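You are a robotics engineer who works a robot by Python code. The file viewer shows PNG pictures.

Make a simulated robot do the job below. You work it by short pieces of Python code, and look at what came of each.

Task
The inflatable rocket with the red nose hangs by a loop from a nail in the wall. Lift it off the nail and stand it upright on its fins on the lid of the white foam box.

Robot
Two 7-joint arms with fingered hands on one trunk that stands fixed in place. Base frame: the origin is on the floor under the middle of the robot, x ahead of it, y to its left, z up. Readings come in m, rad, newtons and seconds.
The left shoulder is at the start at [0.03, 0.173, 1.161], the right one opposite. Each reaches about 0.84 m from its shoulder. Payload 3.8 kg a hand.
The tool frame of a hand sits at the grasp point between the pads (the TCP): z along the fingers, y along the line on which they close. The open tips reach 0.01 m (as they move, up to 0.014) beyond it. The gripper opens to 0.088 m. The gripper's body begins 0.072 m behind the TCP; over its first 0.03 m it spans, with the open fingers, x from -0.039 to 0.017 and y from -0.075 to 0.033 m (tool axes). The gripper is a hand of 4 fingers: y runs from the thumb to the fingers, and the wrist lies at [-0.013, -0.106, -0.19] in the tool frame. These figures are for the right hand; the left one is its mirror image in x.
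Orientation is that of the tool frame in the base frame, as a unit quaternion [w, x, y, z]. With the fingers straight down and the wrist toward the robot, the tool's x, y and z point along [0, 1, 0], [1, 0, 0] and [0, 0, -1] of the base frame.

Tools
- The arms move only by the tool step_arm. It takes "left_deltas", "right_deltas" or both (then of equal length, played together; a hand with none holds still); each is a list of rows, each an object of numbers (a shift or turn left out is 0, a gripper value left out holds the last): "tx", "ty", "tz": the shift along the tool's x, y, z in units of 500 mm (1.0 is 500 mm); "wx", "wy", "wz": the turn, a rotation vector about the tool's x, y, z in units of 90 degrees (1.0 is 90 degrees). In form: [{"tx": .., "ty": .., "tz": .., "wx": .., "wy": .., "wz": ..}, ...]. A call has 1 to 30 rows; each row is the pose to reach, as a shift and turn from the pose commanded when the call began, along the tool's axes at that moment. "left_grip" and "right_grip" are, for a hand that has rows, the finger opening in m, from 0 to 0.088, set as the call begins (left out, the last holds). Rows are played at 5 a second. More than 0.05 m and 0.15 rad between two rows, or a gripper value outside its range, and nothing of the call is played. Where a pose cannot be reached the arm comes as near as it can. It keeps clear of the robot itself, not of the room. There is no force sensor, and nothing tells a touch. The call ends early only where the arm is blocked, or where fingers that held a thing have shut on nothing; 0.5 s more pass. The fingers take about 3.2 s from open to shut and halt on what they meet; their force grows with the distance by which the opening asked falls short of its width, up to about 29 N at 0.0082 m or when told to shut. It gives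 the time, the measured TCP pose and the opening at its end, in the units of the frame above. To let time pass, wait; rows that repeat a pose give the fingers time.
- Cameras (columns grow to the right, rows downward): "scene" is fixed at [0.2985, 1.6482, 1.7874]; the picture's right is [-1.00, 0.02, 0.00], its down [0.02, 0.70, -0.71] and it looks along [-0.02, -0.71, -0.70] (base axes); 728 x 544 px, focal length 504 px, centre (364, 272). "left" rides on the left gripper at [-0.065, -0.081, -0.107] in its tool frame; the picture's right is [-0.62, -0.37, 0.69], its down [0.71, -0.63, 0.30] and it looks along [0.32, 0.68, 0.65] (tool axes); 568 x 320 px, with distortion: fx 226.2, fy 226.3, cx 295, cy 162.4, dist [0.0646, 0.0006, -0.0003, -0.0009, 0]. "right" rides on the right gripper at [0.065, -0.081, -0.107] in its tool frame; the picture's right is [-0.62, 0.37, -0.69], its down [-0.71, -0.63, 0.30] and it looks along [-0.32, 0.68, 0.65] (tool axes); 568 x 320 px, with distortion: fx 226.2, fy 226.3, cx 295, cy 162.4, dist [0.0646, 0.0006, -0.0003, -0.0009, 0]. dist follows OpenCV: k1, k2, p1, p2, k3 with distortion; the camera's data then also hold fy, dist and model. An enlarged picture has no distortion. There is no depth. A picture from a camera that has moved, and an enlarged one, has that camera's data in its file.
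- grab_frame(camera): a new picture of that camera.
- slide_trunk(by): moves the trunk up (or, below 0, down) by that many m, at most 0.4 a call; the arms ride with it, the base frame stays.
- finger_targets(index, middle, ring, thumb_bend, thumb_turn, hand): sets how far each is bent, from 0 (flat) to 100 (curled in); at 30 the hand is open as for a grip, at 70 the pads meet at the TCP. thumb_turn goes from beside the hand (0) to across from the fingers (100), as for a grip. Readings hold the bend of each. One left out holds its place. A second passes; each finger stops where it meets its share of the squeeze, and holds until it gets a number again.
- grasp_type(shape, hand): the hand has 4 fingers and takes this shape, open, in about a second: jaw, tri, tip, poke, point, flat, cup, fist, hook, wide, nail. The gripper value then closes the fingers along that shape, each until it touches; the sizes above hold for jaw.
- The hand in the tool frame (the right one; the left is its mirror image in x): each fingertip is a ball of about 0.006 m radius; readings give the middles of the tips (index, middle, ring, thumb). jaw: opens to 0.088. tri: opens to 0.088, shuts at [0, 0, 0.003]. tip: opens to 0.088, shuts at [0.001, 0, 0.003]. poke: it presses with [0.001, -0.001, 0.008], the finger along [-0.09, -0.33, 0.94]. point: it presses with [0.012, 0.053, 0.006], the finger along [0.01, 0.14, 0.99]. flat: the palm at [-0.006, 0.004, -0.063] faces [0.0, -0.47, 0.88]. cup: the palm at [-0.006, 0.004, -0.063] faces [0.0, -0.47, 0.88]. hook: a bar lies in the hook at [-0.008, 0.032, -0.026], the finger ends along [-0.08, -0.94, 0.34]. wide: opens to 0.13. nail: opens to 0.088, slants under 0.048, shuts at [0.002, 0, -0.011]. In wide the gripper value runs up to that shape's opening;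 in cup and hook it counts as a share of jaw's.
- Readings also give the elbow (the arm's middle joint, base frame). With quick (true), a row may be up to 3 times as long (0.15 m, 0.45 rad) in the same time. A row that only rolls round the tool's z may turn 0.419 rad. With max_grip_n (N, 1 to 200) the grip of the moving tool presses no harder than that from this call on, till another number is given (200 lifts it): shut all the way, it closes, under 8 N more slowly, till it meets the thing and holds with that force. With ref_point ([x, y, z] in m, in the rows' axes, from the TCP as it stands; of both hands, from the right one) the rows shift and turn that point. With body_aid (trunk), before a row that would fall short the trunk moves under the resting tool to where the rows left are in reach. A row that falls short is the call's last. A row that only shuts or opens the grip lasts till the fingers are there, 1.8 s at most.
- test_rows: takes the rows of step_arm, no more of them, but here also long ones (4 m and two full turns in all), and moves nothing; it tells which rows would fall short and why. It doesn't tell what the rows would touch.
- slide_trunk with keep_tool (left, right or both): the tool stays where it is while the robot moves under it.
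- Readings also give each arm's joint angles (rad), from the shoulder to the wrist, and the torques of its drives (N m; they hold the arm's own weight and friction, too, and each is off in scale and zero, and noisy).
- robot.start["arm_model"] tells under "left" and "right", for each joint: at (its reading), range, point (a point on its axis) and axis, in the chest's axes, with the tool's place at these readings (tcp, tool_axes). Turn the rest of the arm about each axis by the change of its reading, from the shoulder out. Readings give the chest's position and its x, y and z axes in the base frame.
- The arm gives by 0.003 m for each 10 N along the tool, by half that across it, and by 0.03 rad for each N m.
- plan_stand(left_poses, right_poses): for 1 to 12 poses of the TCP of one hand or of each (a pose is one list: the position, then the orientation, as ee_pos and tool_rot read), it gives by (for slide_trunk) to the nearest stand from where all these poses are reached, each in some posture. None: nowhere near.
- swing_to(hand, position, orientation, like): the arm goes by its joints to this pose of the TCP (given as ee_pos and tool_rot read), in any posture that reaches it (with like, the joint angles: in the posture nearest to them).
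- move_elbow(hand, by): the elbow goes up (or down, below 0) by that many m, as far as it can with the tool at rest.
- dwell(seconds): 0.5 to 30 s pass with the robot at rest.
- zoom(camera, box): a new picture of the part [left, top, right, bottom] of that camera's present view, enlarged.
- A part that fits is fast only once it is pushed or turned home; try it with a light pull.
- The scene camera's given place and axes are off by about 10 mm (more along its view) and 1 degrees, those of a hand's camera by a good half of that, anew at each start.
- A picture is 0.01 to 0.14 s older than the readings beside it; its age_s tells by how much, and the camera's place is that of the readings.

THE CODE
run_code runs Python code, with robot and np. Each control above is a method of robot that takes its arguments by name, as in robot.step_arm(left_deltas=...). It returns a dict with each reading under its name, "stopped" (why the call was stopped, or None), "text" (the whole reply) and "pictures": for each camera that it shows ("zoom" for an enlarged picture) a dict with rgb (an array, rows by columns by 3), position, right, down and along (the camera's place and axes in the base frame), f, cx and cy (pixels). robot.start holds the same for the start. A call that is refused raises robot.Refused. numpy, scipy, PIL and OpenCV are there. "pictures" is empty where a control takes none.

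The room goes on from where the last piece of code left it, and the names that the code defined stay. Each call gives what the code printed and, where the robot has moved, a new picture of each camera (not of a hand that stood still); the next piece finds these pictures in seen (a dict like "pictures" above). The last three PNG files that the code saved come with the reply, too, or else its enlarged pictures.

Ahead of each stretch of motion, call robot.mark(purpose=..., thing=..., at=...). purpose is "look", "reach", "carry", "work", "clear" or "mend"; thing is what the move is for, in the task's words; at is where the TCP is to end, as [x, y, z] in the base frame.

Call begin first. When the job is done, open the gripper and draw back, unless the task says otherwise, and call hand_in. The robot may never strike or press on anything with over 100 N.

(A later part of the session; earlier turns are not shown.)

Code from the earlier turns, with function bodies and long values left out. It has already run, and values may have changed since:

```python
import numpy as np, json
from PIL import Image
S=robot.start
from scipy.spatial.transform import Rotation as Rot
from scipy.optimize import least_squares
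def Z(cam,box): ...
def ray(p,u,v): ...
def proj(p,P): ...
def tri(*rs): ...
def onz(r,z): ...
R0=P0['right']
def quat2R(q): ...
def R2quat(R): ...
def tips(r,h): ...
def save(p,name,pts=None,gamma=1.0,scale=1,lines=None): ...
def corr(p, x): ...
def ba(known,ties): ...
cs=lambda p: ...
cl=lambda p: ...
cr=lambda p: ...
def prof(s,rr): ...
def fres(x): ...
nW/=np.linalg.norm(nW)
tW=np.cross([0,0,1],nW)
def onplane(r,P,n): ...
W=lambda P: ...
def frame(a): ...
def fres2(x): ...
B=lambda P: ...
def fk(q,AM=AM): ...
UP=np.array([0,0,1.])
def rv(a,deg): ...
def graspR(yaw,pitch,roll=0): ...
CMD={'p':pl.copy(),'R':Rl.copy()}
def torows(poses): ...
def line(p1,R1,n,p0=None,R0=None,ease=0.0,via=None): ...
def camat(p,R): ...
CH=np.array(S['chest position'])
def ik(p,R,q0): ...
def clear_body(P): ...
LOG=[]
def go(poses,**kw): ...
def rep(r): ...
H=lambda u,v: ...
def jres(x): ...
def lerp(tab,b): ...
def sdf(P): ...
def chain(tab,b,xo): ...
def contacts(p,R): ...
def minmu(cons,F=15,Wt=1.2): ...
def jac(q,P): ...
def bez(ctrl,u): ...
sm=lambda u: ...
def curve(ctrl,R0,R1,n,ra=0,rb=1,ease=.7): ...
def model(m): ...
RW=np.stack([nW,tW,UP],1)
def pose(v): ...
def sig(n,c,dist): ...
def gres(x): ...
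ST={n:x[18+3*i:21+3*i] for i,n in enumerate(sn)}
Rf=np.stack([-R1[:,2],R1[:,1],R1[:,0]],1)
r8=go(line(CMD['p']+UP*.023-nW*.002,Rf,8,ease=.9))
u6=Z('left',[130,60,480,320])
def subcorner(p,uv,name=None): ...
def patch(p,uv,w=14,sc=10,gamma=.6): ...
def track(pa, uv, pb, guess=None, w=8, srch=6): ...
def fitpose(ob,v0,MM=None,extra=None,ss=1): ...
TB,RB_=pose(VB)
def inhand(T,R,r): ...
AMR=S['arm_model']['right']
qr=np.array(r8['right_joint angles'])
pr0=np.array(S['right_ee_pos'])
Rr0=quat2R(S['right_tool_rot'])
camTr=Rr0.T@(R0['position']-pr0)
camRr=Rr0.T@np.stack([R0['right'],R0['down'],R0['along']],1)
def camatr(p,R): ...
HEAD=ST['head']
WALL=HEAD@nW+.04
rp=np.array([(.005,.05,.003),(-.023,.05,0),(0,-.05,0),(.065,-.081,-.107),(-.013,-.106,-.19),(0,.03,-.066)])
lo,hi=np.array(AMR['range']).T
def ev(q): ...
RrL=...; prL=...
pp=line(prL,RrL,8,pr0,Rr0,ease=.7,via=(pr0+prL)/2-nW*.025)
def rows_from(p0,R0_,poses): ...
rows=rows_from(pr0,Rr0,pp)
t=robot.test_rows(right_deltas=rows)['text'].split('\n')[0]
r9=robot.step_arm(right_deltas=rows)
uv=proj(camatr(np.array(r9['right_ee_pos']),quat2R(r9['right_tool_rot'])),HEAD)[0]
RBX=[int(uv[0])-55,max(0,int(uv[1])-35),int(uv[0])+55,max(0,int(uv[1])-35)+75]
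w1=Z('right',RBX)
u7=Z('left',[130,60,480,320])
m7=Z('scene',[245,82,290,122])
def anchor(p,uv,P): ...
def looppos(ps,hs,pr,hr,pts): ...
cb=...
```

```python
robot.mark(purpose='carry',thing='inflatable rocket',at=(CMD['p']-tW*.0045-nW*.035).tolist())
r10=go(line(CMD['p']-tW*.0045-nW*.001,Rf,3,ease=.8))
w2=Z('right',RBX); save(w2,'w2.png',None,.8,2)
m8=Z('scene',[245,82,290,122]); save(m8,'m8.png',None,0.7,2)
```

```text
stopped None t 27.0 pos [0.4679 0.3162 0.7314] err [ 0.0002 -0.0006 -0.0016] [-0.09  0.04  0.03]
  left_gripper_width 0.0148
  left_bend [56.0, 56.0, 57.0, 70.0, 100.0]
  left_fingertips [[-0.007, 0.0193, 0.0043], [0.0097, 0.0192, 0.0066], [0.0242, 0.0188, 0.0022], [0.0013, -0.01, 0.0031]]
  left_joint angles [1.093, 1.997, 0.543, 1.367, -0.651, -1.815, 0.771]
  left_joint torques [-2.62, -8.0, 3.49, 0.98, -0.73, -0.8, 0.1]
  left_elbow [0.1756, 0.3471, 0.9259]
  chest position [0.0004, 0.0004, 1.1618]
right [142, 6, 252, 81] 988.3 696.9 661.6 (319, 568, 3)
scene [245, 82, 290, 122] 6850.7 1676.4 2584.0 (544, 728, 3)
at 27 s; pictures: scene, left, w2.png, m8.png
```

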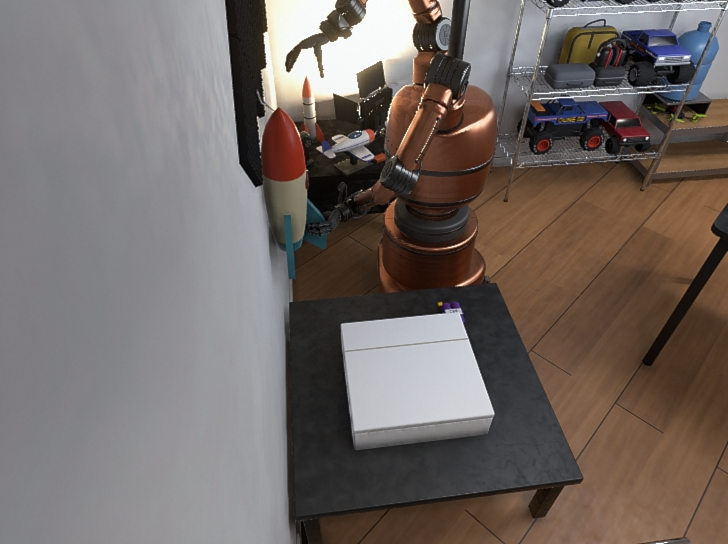

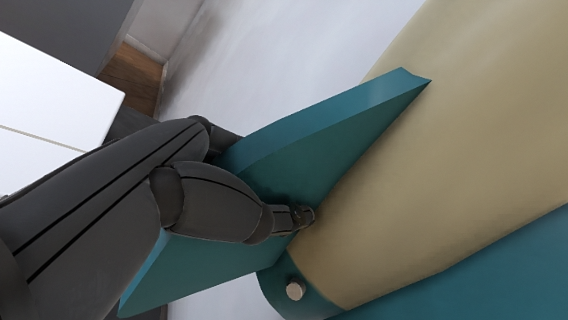

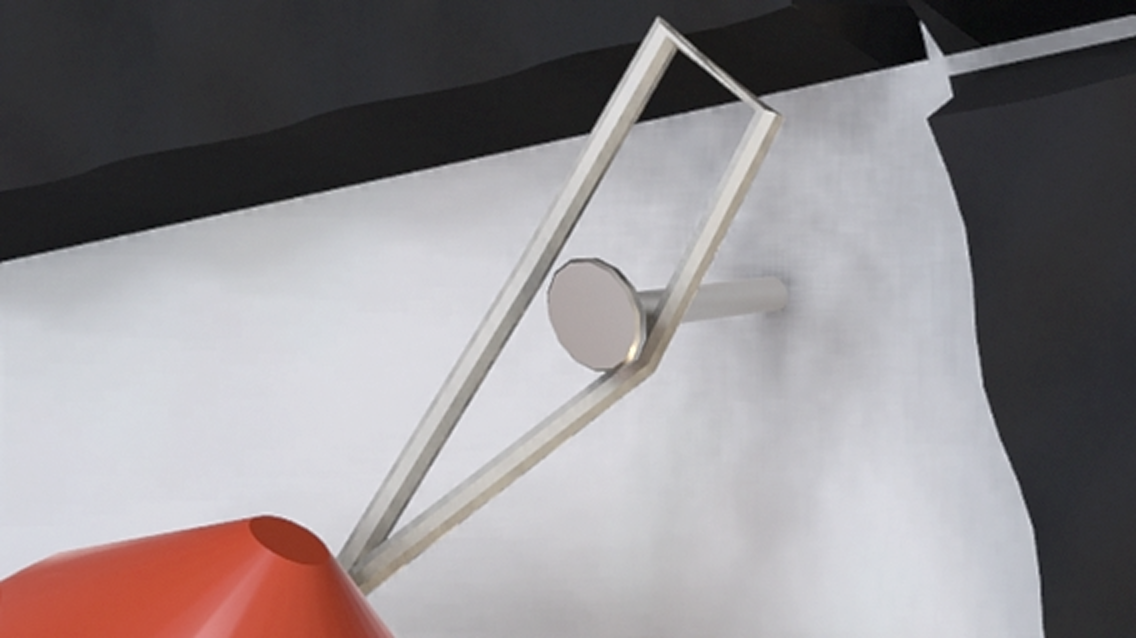

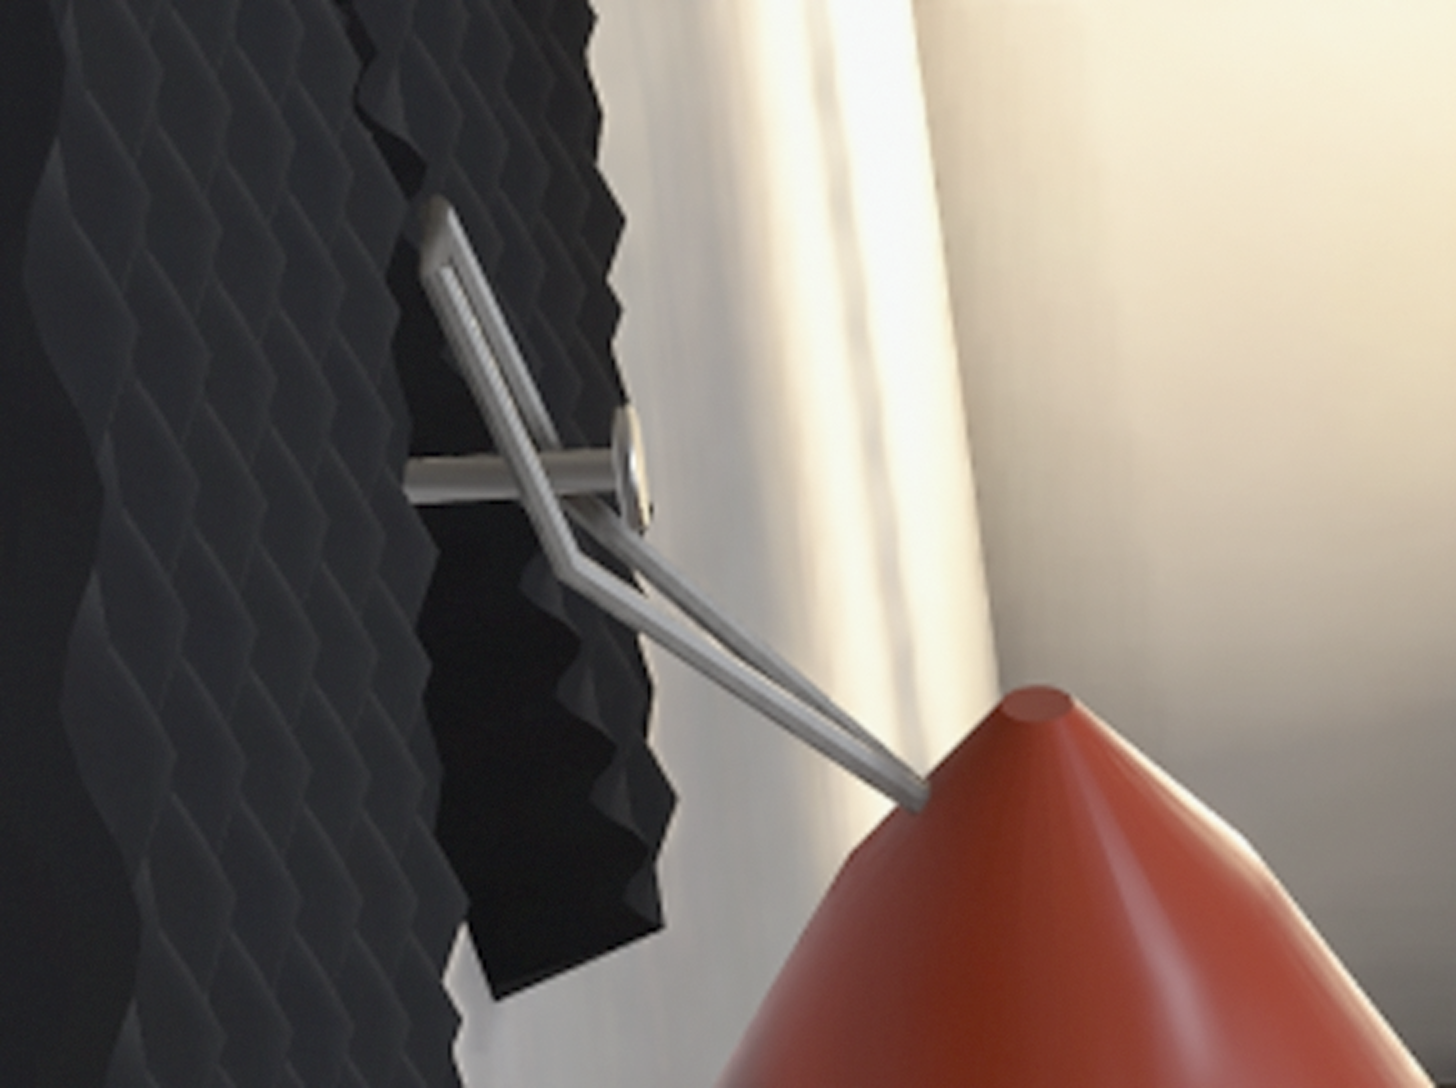

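```python
lp,ca,cb=looppos(m8,(636,467),w2,(594,316),dict(c1=((435,268),(662,30)),c2=((437,206),(768,116)),k1=((567,570),(533,272)),k2=((573,506),(647,364)),tip=((1038,704),(288,540))))
Rn=rv(nW,1.0)@rv(tW,-.6)@CMD['R']
r11=go(line(CMD['p']+UP*.001,Rn,4,ease=.8))
w3=Z('right',RBX); save(w3,'w3.png',None,.8,2)
m9=Z('scene',[245,82,290,122]); save(m9,'m9.png',None,0.7,2)
LP=[(403.75,9.9),(440.1,27.6),(271.4,284.4),(63.75,306.6)]
def inh():
    u=robot.zoom(camera='left',box=[130,60,480,320])['pictures']['zoom']
    res=[track(u6,uv,u,w=w_,srch=12) for uv,w_ in zip(LP,(6,8,15,8))]
    print('in-hand shift px',[((q-np.array(uv)).round(1).tolist(),round(s,2)) for (q,s),uv in zip(res,LP)]); return u,[q for q,s in res]
u8,_=inh()
```

```text
c1 [15.4 12.1 26.7] 0.3
c2 [15.7 -2.4 26.6] 0.16
k1 [ 7.4 12.4 -4.2] 0.3
k2 [ 7.4 -3.8 -4.7] 0.72
tip [-36.9   3.  -26.2] 0.17
stopped None t 27.9 pos [0.4694 0.3157 0.7327] err [ 0.0017 -0.0011 -0.0013] [-0.38  0.19 -0.18]
  left_gripper_width 0.0148
  left_bend [56.0, 56.0, 57.0, 71.0, 100.0]
  left_fingertips [[-0.007, 0.0193, 0.0043], [0.0097, 0.0192, 0.0066], [0.0242, 0.0188, 0.0022], [-0.0002, -0.0093, 0.004]]
  left_joint angles [1.089, 2.0, 0.541, 1.358, -0.658, -1.822, 0.771]
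  left_joint torques [-2.49, -8.84, 3.67, 1.37, -0.7, -0.81, 0.04]
  left_elbow [0.1726, 0.3443, 0.9256]
  chest position [0.0004, 0.0004, 1.1618]
right [142, 6, 252, 81] 988.3 696.9 661.6 (319, 568, 3)
scene [245, 82, 290, 122] 6850.7 1676.4 2584.0 (544, 728, 3)
in-hand shift px [([-2.2, 0.0], 0.99), ([-2.4, -1.1], 0.99), ([0.9, 0.9], 0.98), ([-2.8, 4.5], 0.97)]
at 28 s; pictures: scene, w3.png, m9.png
```

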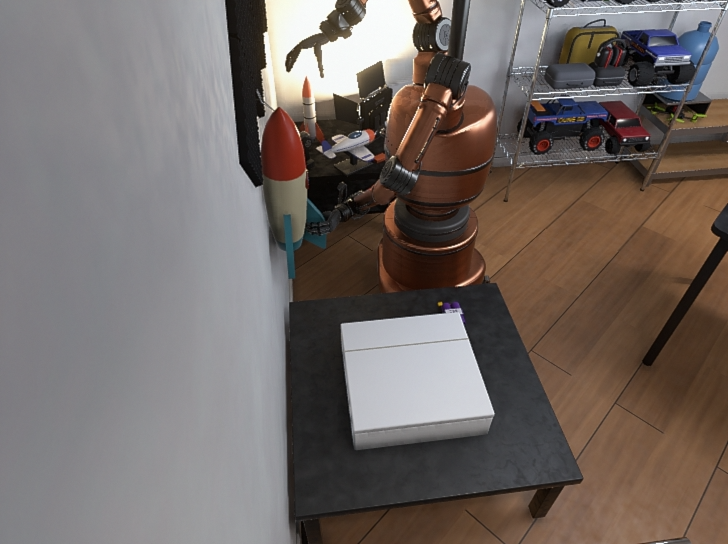

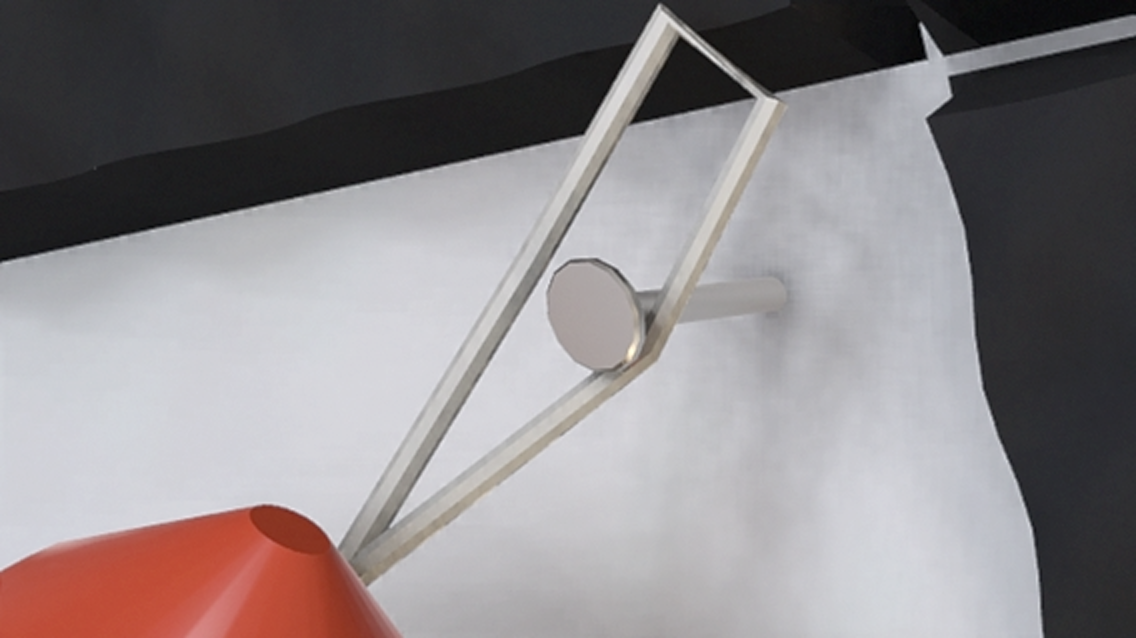

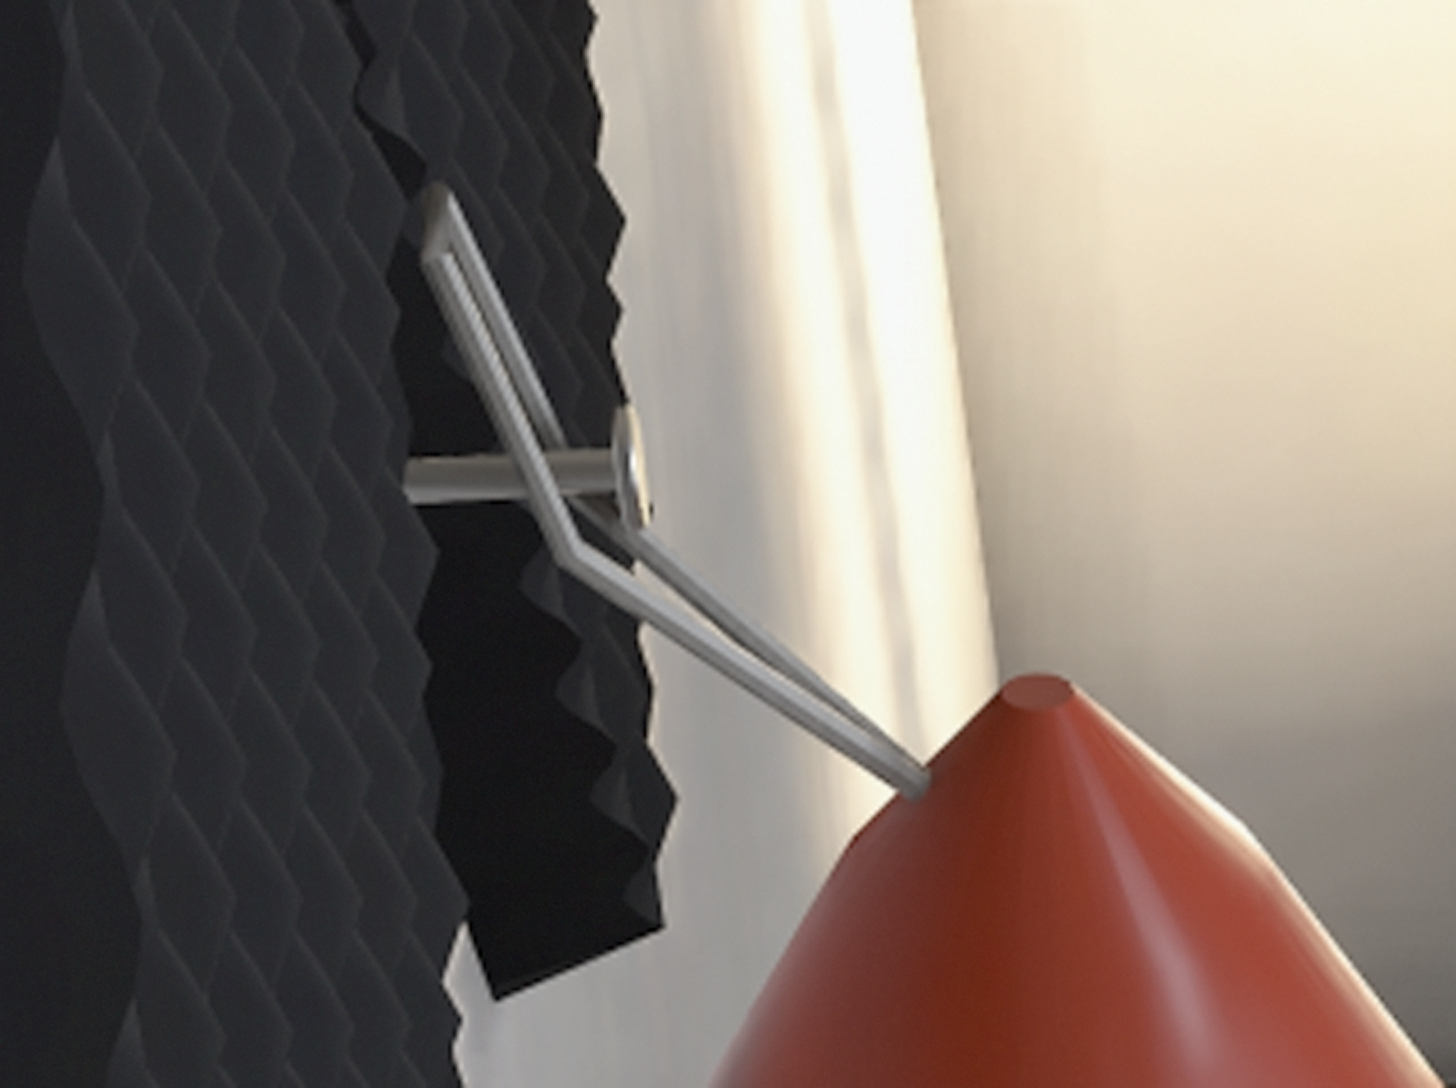

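```python
q=r11['left_joint angles']
com=TB+RB_@np.array([-.004,0,-.28]); wallp=TB+RB_@np.array([.067,0,-.22])
print('hand pushes nail +t 1N',jac(q,HEAD)[:3].T@tW)
print('hand carries 1N',jac(q,com)[:3].T@UP)
print('hand pushes wall 1N',jac(q,wallp)[:3].T@nW)
for rr in LOG[-9:]: print(rr['clock'],rr['left_joint torques'])
u9=Z('left',[140,120,340,280]); save(u9,'u9.png',proj(cl(u9),tips(r11,'left')),0.55,2)
m10=Z('scene',[295,200,345,250]); save(m10,'m10.png',None,0.55,2)
```

```text
hand pushes nail +t 1N [ 0.5058 -0.0776  0.3642  0.0157  0.3202 -0.0092  0.3362]
hand carries 1N [-0.1699 -0.3608  0.2353 -0.0066 -0.2033 -0.1851  0.0563]
hand pushes wall 1N [-0.1817 -0.1049  0.057  -0.0217  0.0614  0.2183 -0.136 ]
16.7 [-1.34, -7.48, 2.4, 2.0, -0.54, -0.7, -0.1]
18.0 [-1.4, -7.11, 2.41, 1.7, -0.59, -0.64, -0.06]
19.9 [-1.87, -8.23, 2.76, 1.13, -0.52, -0.75, -0.11]
20.4 [-2.51, -8.03, 3.04, 0.89, -0.57, -0.6, -0.04]
21.7 [-2.68, -8.39, 3.33, 0.71, -0.72, -0.81, 0.07]
23.9 [-2.96, -7.9, 3.79, 0.88, -0.66, -0.8, 0.04]
26.0 [-2.4, -8.58, 3.55, 1.27, -0.68, -0.79, 0.07]
27.0 [-2.62, -8.0, 3.49, 0.98, -0.73, -0.8, 0.1]
27.9 [-2.49, -8.84, 3.67, 1.37, -0.7, -0.81, 0.04]
left [140, 120, 340, 280] 458.0 390.5 85.3 (319, 568, 3)
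scene [295, 200, 345, 250] 5480.5 842.7 783.4 (544, 728, 3)
at 28 s; pictures: u9.png, m10.png
```

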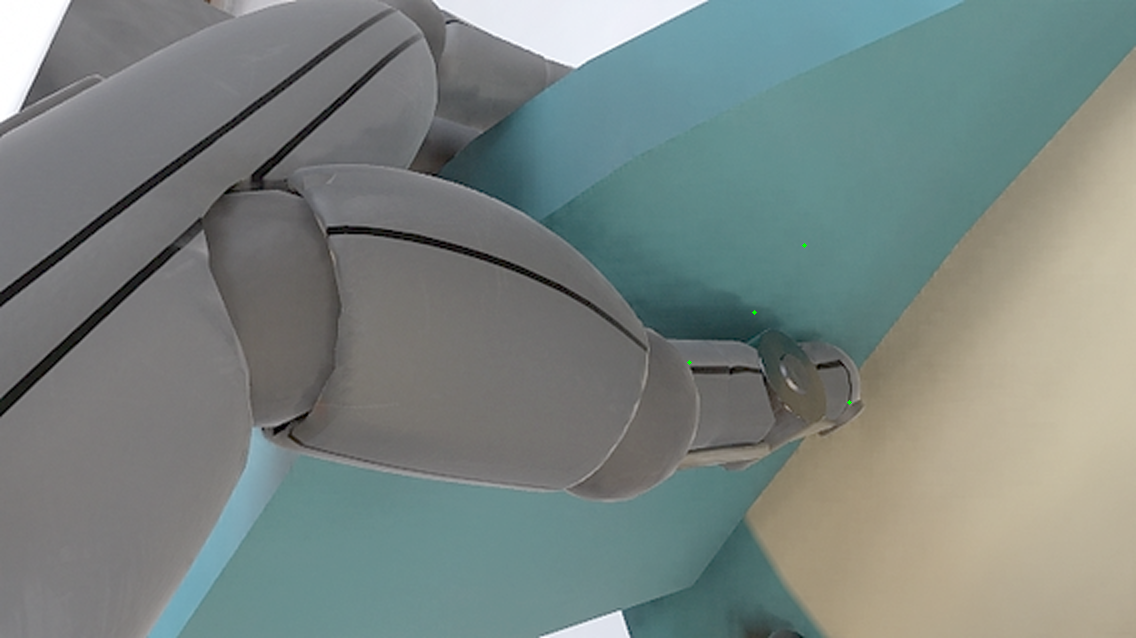

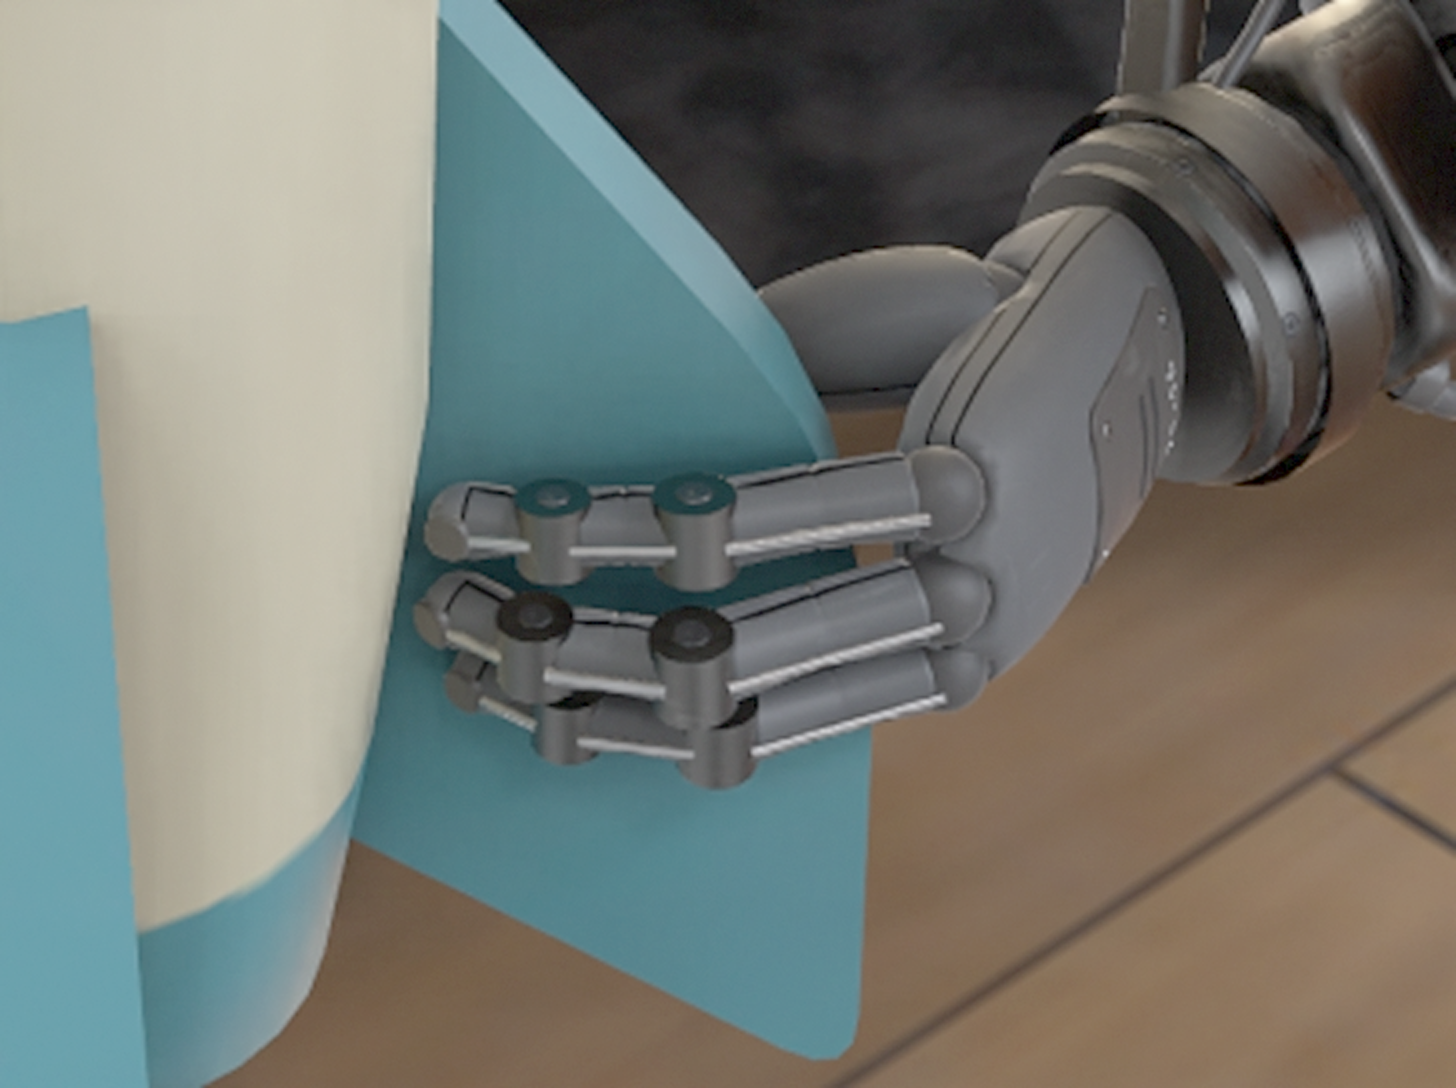

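```python
REFW=w2; REFS=m8
def autoloop(tag=''):
    w=robot.zoom(camera='right',box=RBX)['pictures']['zoom']; m=robot.zoom(camera='scene',box=[245,82,290,122])['pictures']['zoom']
    hr,s0=track(REFW,H(594,316),w,w=26,srch=15); tr_,s1=track(REFW,H(288,540),w,w=28,srch=70); ts,s2=track(REFS,H(1038,704),m,w=30,srch=90)
    a=anchor(cs(m),H(636,467),HEAD); b=anchor(cr(w),hr,HEAD); X,e=tri(ray(a,*ts),ray(b,*tr_))
    d=(X-HEAD)@RW*1000
    print('tip',d.round(1),'=> kink mid',(d+np.array([44.3,1.0,21.8])).round(1),'miss',round(e[0]*1000,2),np.round([s0,s1,s2],2))
    im=np.zeros((544,728+568,3),np.uint8); im[:,:728]=m['rgb']; im[:319,728:]=w['rgb']; Image.fromarray((255*(im/255.)**.7).astype(np.uint8)).save('loop%s.png'%tag)
    return d,w,m
autoloop()
Rn=rv(nW,.7)@rv(tW,-1.5)@CMD['R']
r12=go(line(CMD['p']-nW*.001,Rn,5,ease=.8))
d,w4,m11=autoloop(); u8,_=inh()
```

```text
tip [-37.1   3.  -24.8] => kink mid [ 7.2  4.  -3. ] miss 0.17 [0.93 1.   1.  ]
stopped None t 29.2 pos [0.4663 0.3177 0.7328] err [-0.0004  0.001  -0.0012] [-0.24  0.22  0.24]
  left_gripper_width 0.0149
  left_bend [56.0, 56.0, 57.0, 71.0, 100.0]
  left_fingertips [[-0.007, 0.0193, 0.0043], [0.0097, 0.0192, 0.0066], [0.0242, 0.0188, 0.0022], [-0.0002, -0.0093, 0.004]]
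  left_joint angles [1.084, 2.012, 0.538, 1.326, -0.674, -1.836, 0.787]
  left_joint torques [-3.05, -7.58, 3.15, 1.11, -0.8, -0.87, 0.12]
  left_elbow [0.1761, 0.3407, 0.923]
  chest position [0.0005, 0.0004, 1.1618]
tip [-36.8   3.1 -24.1] => kink mid [ 7.5  4.1 -2.3] miss 0.17 [0.95 1.   1.  ]
in-hand shift px [([-1.4, 3.1], 0.99), ([-2.0, 1.6], 0.99), ([-0.2, 2.1], 0.93), ([-7.9, 5.6], 0.7)]
at 29 s; pictures: scene, loop.png
```

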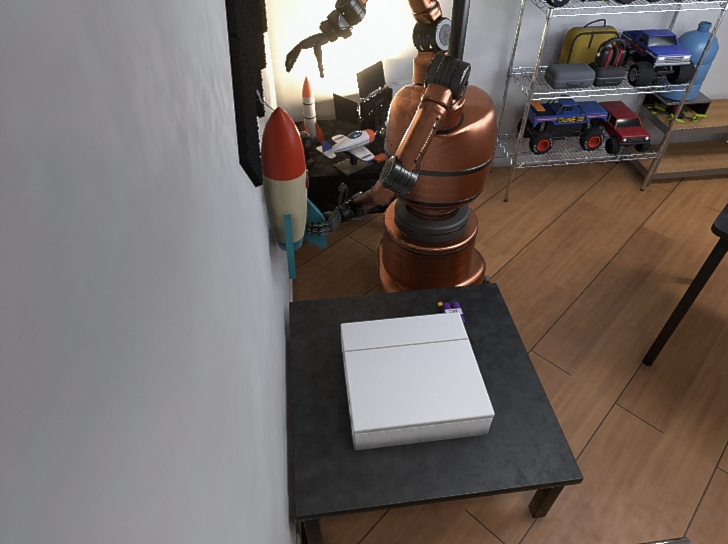

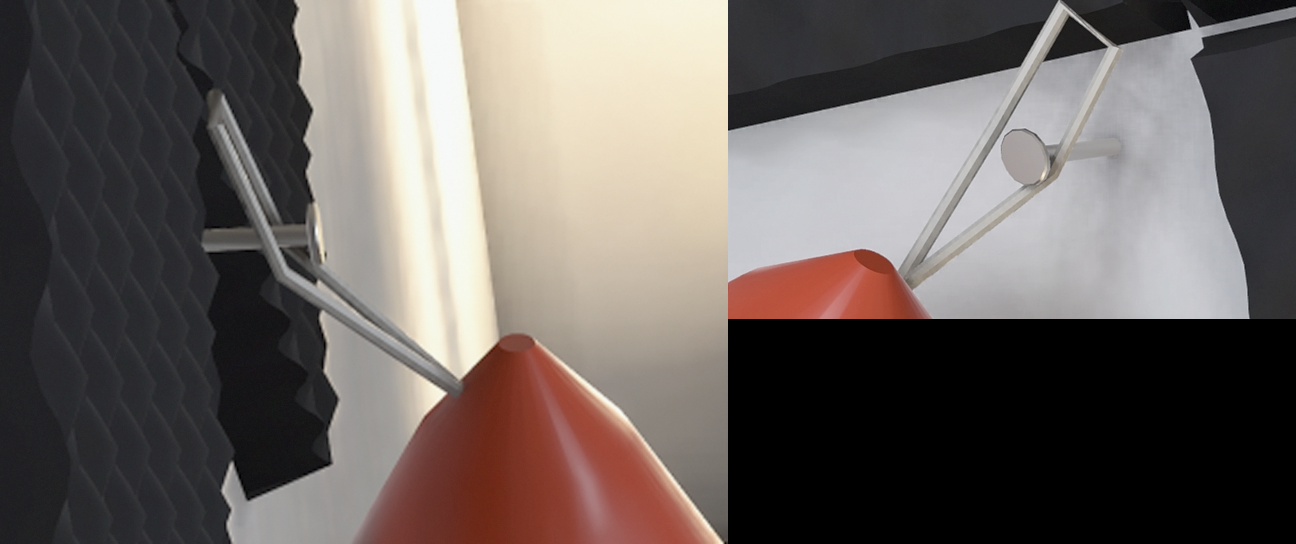

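```python
Rn=rv(nW,1.6)@CMD['R']
r13=go(line(CMD['p']-UP*.004,Rn,5,ease=.8))
d,w4,m11=autoloop(); u8,_=inh()
u10=Z('left',[140,120,340,280]); save(u10,'u10.png',None,0.55,2)
m12=Z('scene',[295,200,345,250]); save(m12,'m12.png',None,0.55,2)
```

```text
stopped None t 30.5 pos [0.4667 0.3162 0.7306] err [ 0.     -0.0005  0.0006] [-0.27  0.1  -0.09]
  left_gripper_width 0.0149
  left_bend [55.0, 56.0, 58.0, 71.0, 100.0]
  left_fingertips [[-0.0077, 0.0198, 0.0052], [0.0097, 0.0192, 0.0066], [0.0237, 0.0183, 0.0013], [-0.0002, -0.0093, 0.004]]
  left_joint angles [1.073, 2.028, 0.527, 1.288, -0.682, -1.84, 0.791]
  left_joint torques [-2.71, -7.89, 3.14, 0.69, -0.68, -0.82, 0.04]
  left_elbow [0.1766, 0.3329, 0.9211]
  chest position [0.0005, 0.0004, 1.1618]
tip [-37.5   3.5 -27.5] => kink mid [ 6.8  4.5 -5.7] miss 0.28 [0.92 1.   0.92]
in-hand shift px [([-5.8, 1.8], 0.99), ([-6.6, -1.4], 0.99), ([2.1, 3.0], 0.94), ([-9.8, 12.0], 0.69)]
left [140, 120, 340, 280] 458.0 390.5 85.3 (319, 568, 3)
scene [295, 200, 345, 250] 5480.5 842.7 783.4 (544, 728, 3)
at 31 s; pictures: scene, left, loop.png, u10.png, m12.png
```

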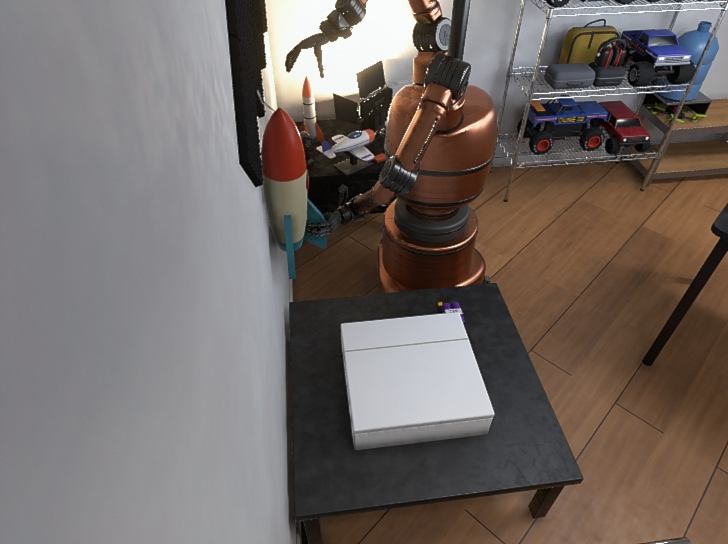

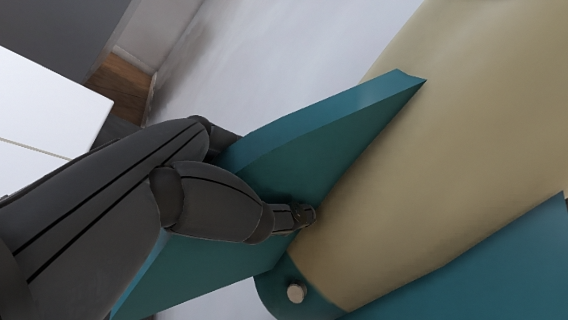

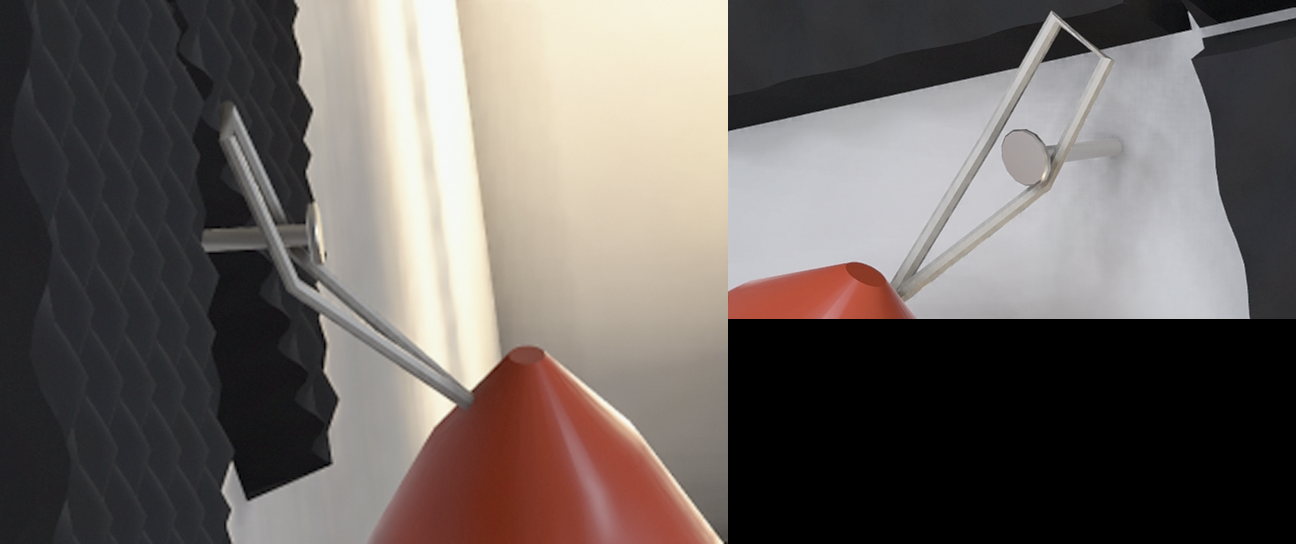

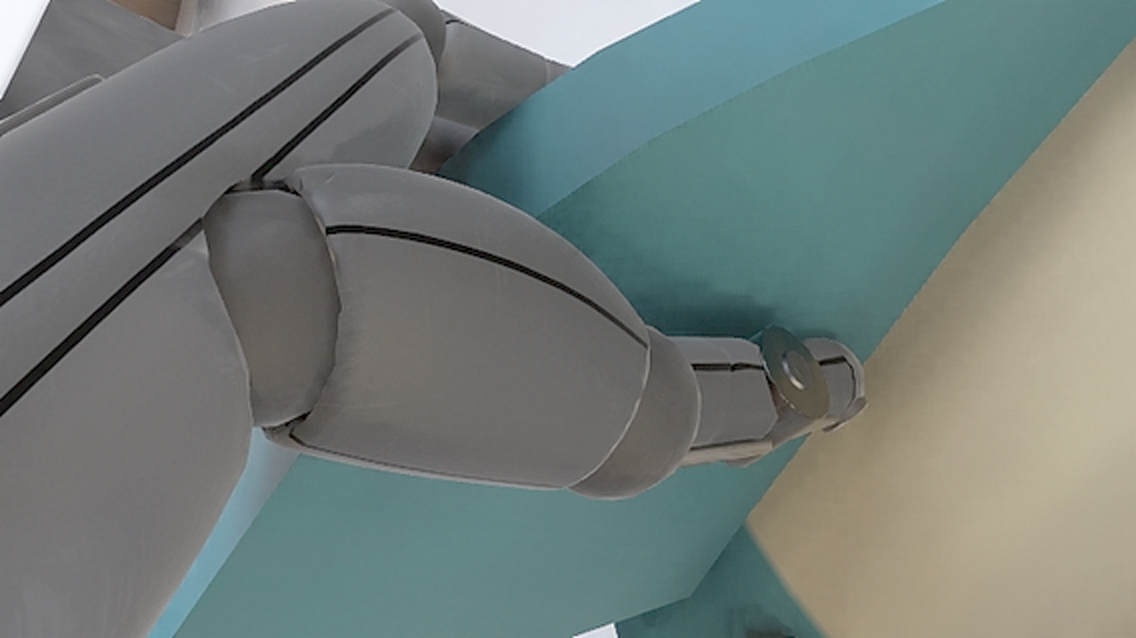

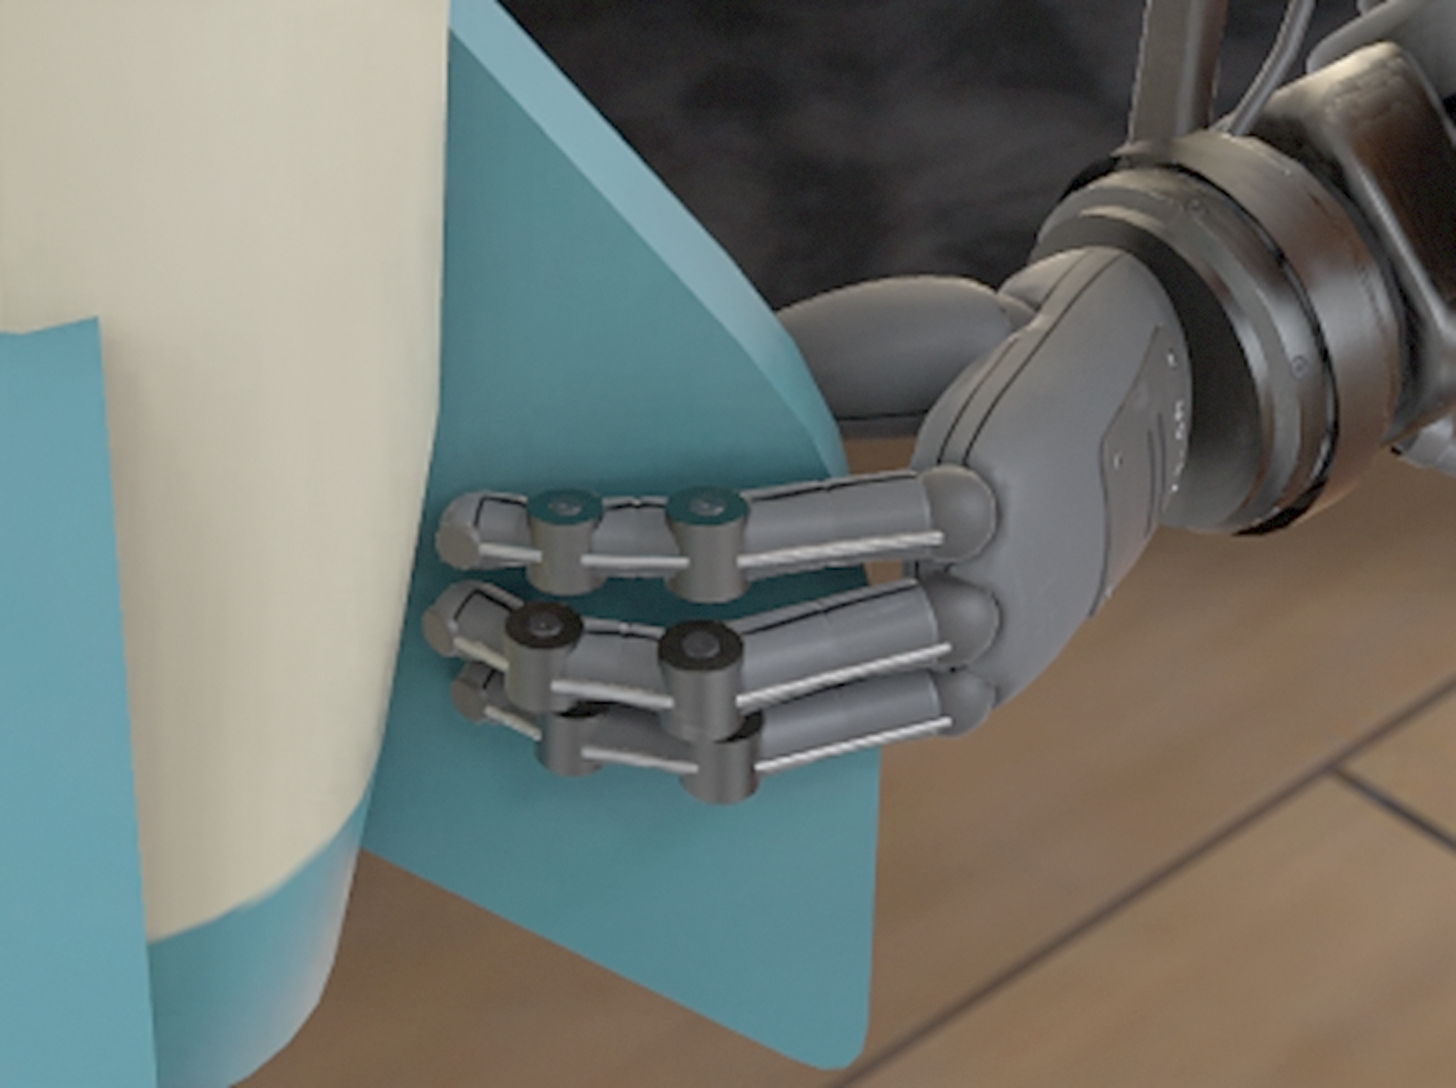

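```python
r14=robot.finger_targets(ring=61,hand='left'); rep(r14)
d,w4,m11=autoloop(); u8,_=inh()
m13=Z('scene',[295,200,345,250]); save(m13,'m13.png',None,0.55,2)
```

```text
stopped None t 31.8 pos [0.4666 0.3162 0.7305] err [-0.0001 -0.0005  0.0005] [-0.27  0.1  -0.09]
  left_gripper_width 0.0152
  left_bend [55.0, 56.0, 58.0, 72.0, 100.0]
  left_fingertips [[-0.0077, 0.0198, 0.0052], [0.0097, 0.0192, 0.0066], [0.0237, 0.0183, 0.0013], [0.0008, -0.0098, 0.0041]]
  left_joint angles [1.073, 2.028, 0.527, 1.286, -0.682, -1.84, 0.791]
  left_joint torques [-2.51, -8.69, 3.22, 1.22, -0.67, -0.82, 0.07]
  left_elbow [0.1766, 0.3329, 0.9211]
  chest position [0.0005, 0.0004, 1.1618]
tip [-35.8   2.9 -27.3] => kink mid [ 8.5  3.9 -5.5] miss 0.13 [0.86 1.   0.95]
in-hand shift px [([-5.6, 2.4], 0.99), ([-6.6, -0.7], 0.99), ([1.4, 2.5], 0.92), ([-10.8, 10.6], 0.6)]
scene [295, 200, 345, 250] 5480.5 842.7 783.4 (544, 728, 3)
at 32 s; pictures: scene, loop.png, m13.png
```

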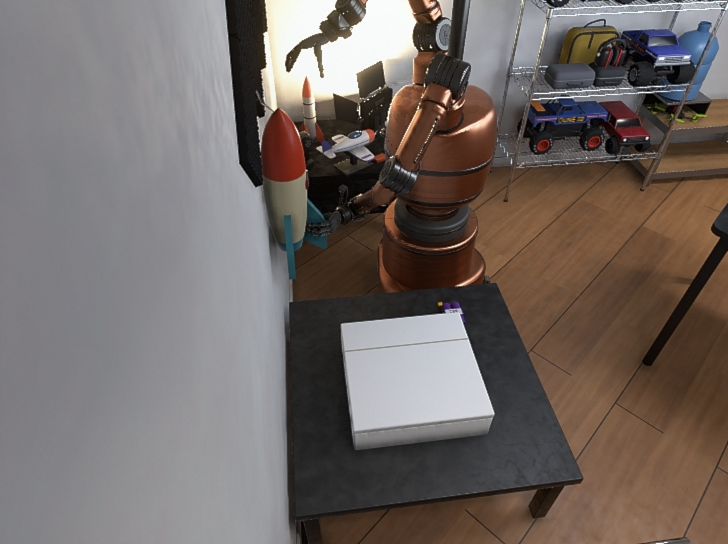

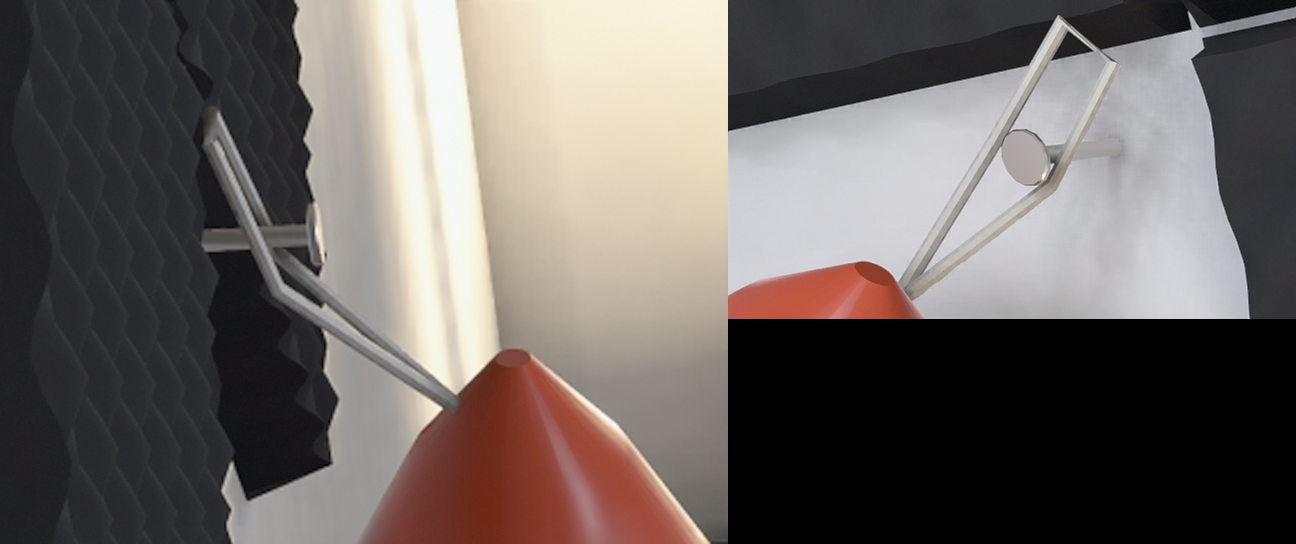

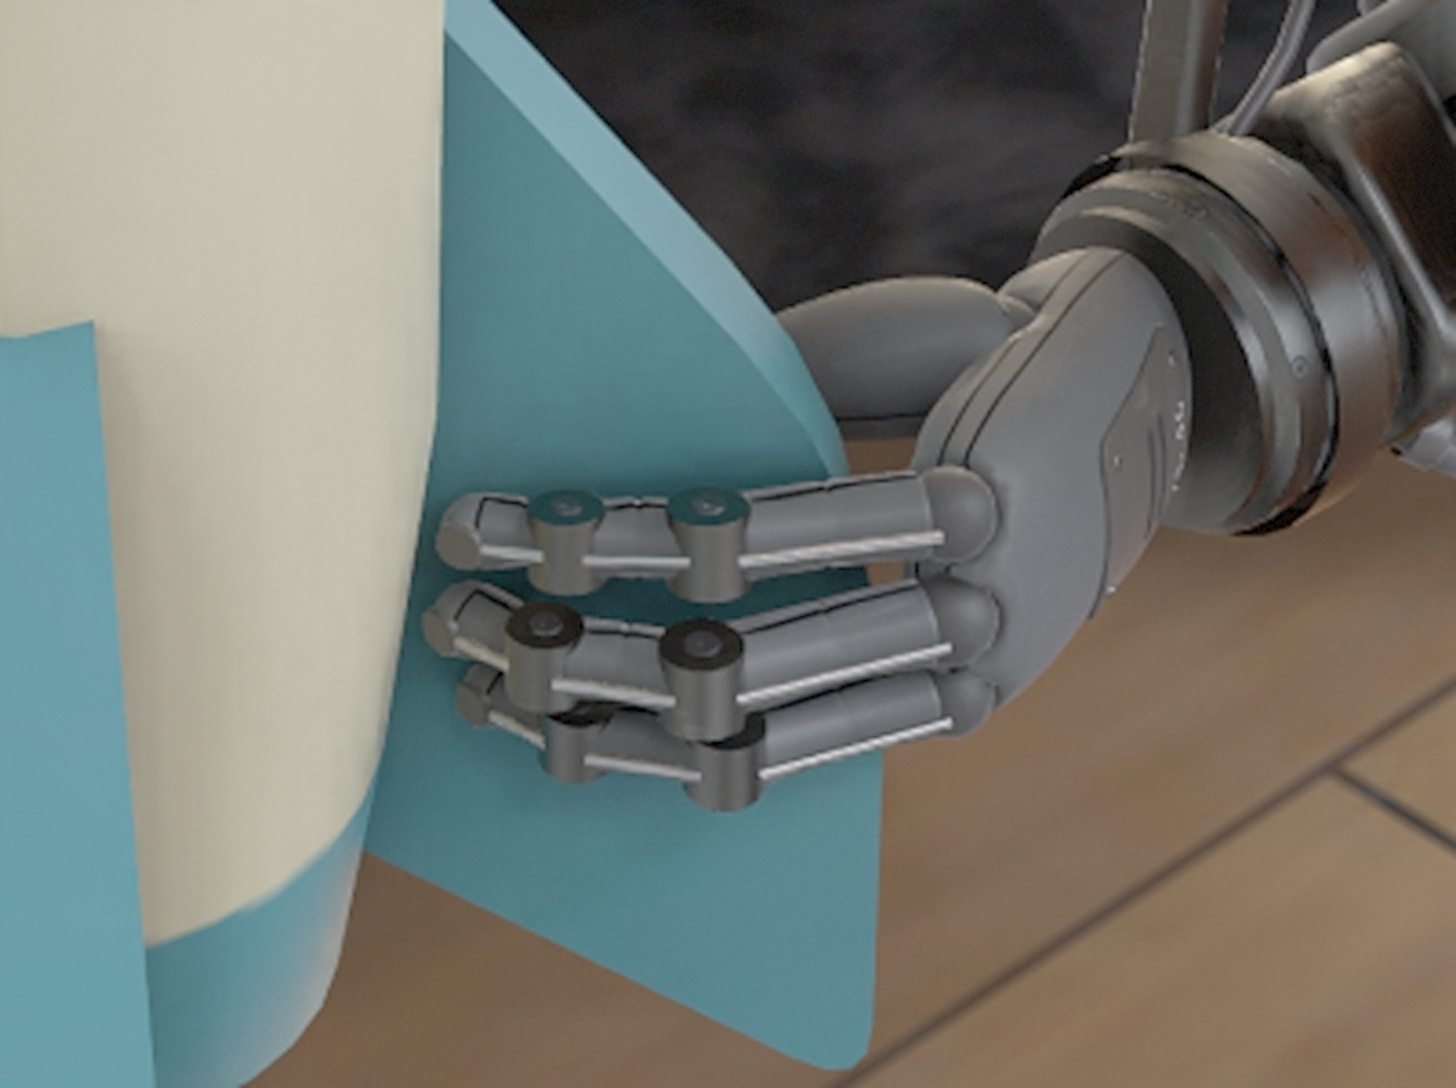

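```python
g=robot.grab_frame(camera='right'); print(g.keys()); print(g['text'][:300])
Rcam=g['pictures']['right']
w5=Z('right',[0,170,200,320]); save(w5,'w5.png',None,.6,2)
u11=Z('left',[60,40,568,320]); save(u11,'u11.png',None,.6,2)
m14=Z('scene',[265,190,365,295]); save(m14,'m14.png',None,.6,2)
for dz in (-.165,):
  for extra in (0,4,8):
    for turn in (45,60,75):
        Rp=rv(UP,turn)@rv(nW,5)@rv(tW,-4-extra)@graspR(2,0,0); p4=np.array([.15,.72,.452+.11])-Rp[:,2]*.067
        qq=np.array(r14['left_joint angles'])
        for p,R in line(p4-UP*dz,Rp,8): qq=ik(p,R,qq)
        a,b,pts=fk(qq); print(dz,extra,turn,qq.round(2),(a+CH+UP*dz-p4).round(3),(pts[5]+CH+UP*dz).round(3))
```

```text
dict_keys(['stopped', 'text', 'taken', 'pictures'])
taken
right [0, 170, 200, 320] 499.6 622.0 -15.7 (319, 568, 3)
left [60, 40, 568, 320] 264.4 265.0 140.1 (319, 568, 3)
scene [265, 190, 365, 295] 2609.8 617.9 424.8 (544, 728, 3)
-0.165 0 45 [ 1.79  1.77  0.5   1.18 -0.49 -1.69  1.15] [ 0. -0.  0.] [0.08  0.454 0.522]
-0.165 0 60 [ 1.73  1.87  0.7   1.14 -0.36 -1.8   0.98] [-0. -0.  0.] [0.151 0.445 0.522]
-0.165 0 75 [ 1.62  2.01  1.    0.94 -0.37 -1.87  0.81] [-0. -0.  0.] [0.222 0.455 0.522]
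-0.165 4 45 [ 1.77  1.84  0.51  1.06 -0.52 -1.69  1.22] [-0. -0.  0.] [0.081 0.457 0.504]
-0.165 4 60 [ 1.7   1.93  0.71  1.01 -0.4  -1.79  1.04] [-0. -0.  0.] [0.151 0.448 0.504]
-0.165 4 75 [ 1.56  2.06  1.01  0.79 -0.38 -1.84  0.9 ] [-0. -0.  0.] [0.221 0.457 0.505]
-0.165 8 45 [ 1.74  1.91  0.52  0.92 -0.54 -1.68  1.29] [-0. -0.  0.] [0.082 0.461 0.487]
-0.165 8 60 [ 1.65  1.99  0.72  0.86 -0.42 -1.77  1.12] [-0. -0.  0.] [0.151 0.452 0.487]
-0.165 8 75 [ 1.41  2.06  0.79  0.56 -0.1  -1.8   1.08] [-0. -0.  0.] [0.22  0.461 0.488]
at 32 s; pictures: w5.png, u11.png, m14.png
```

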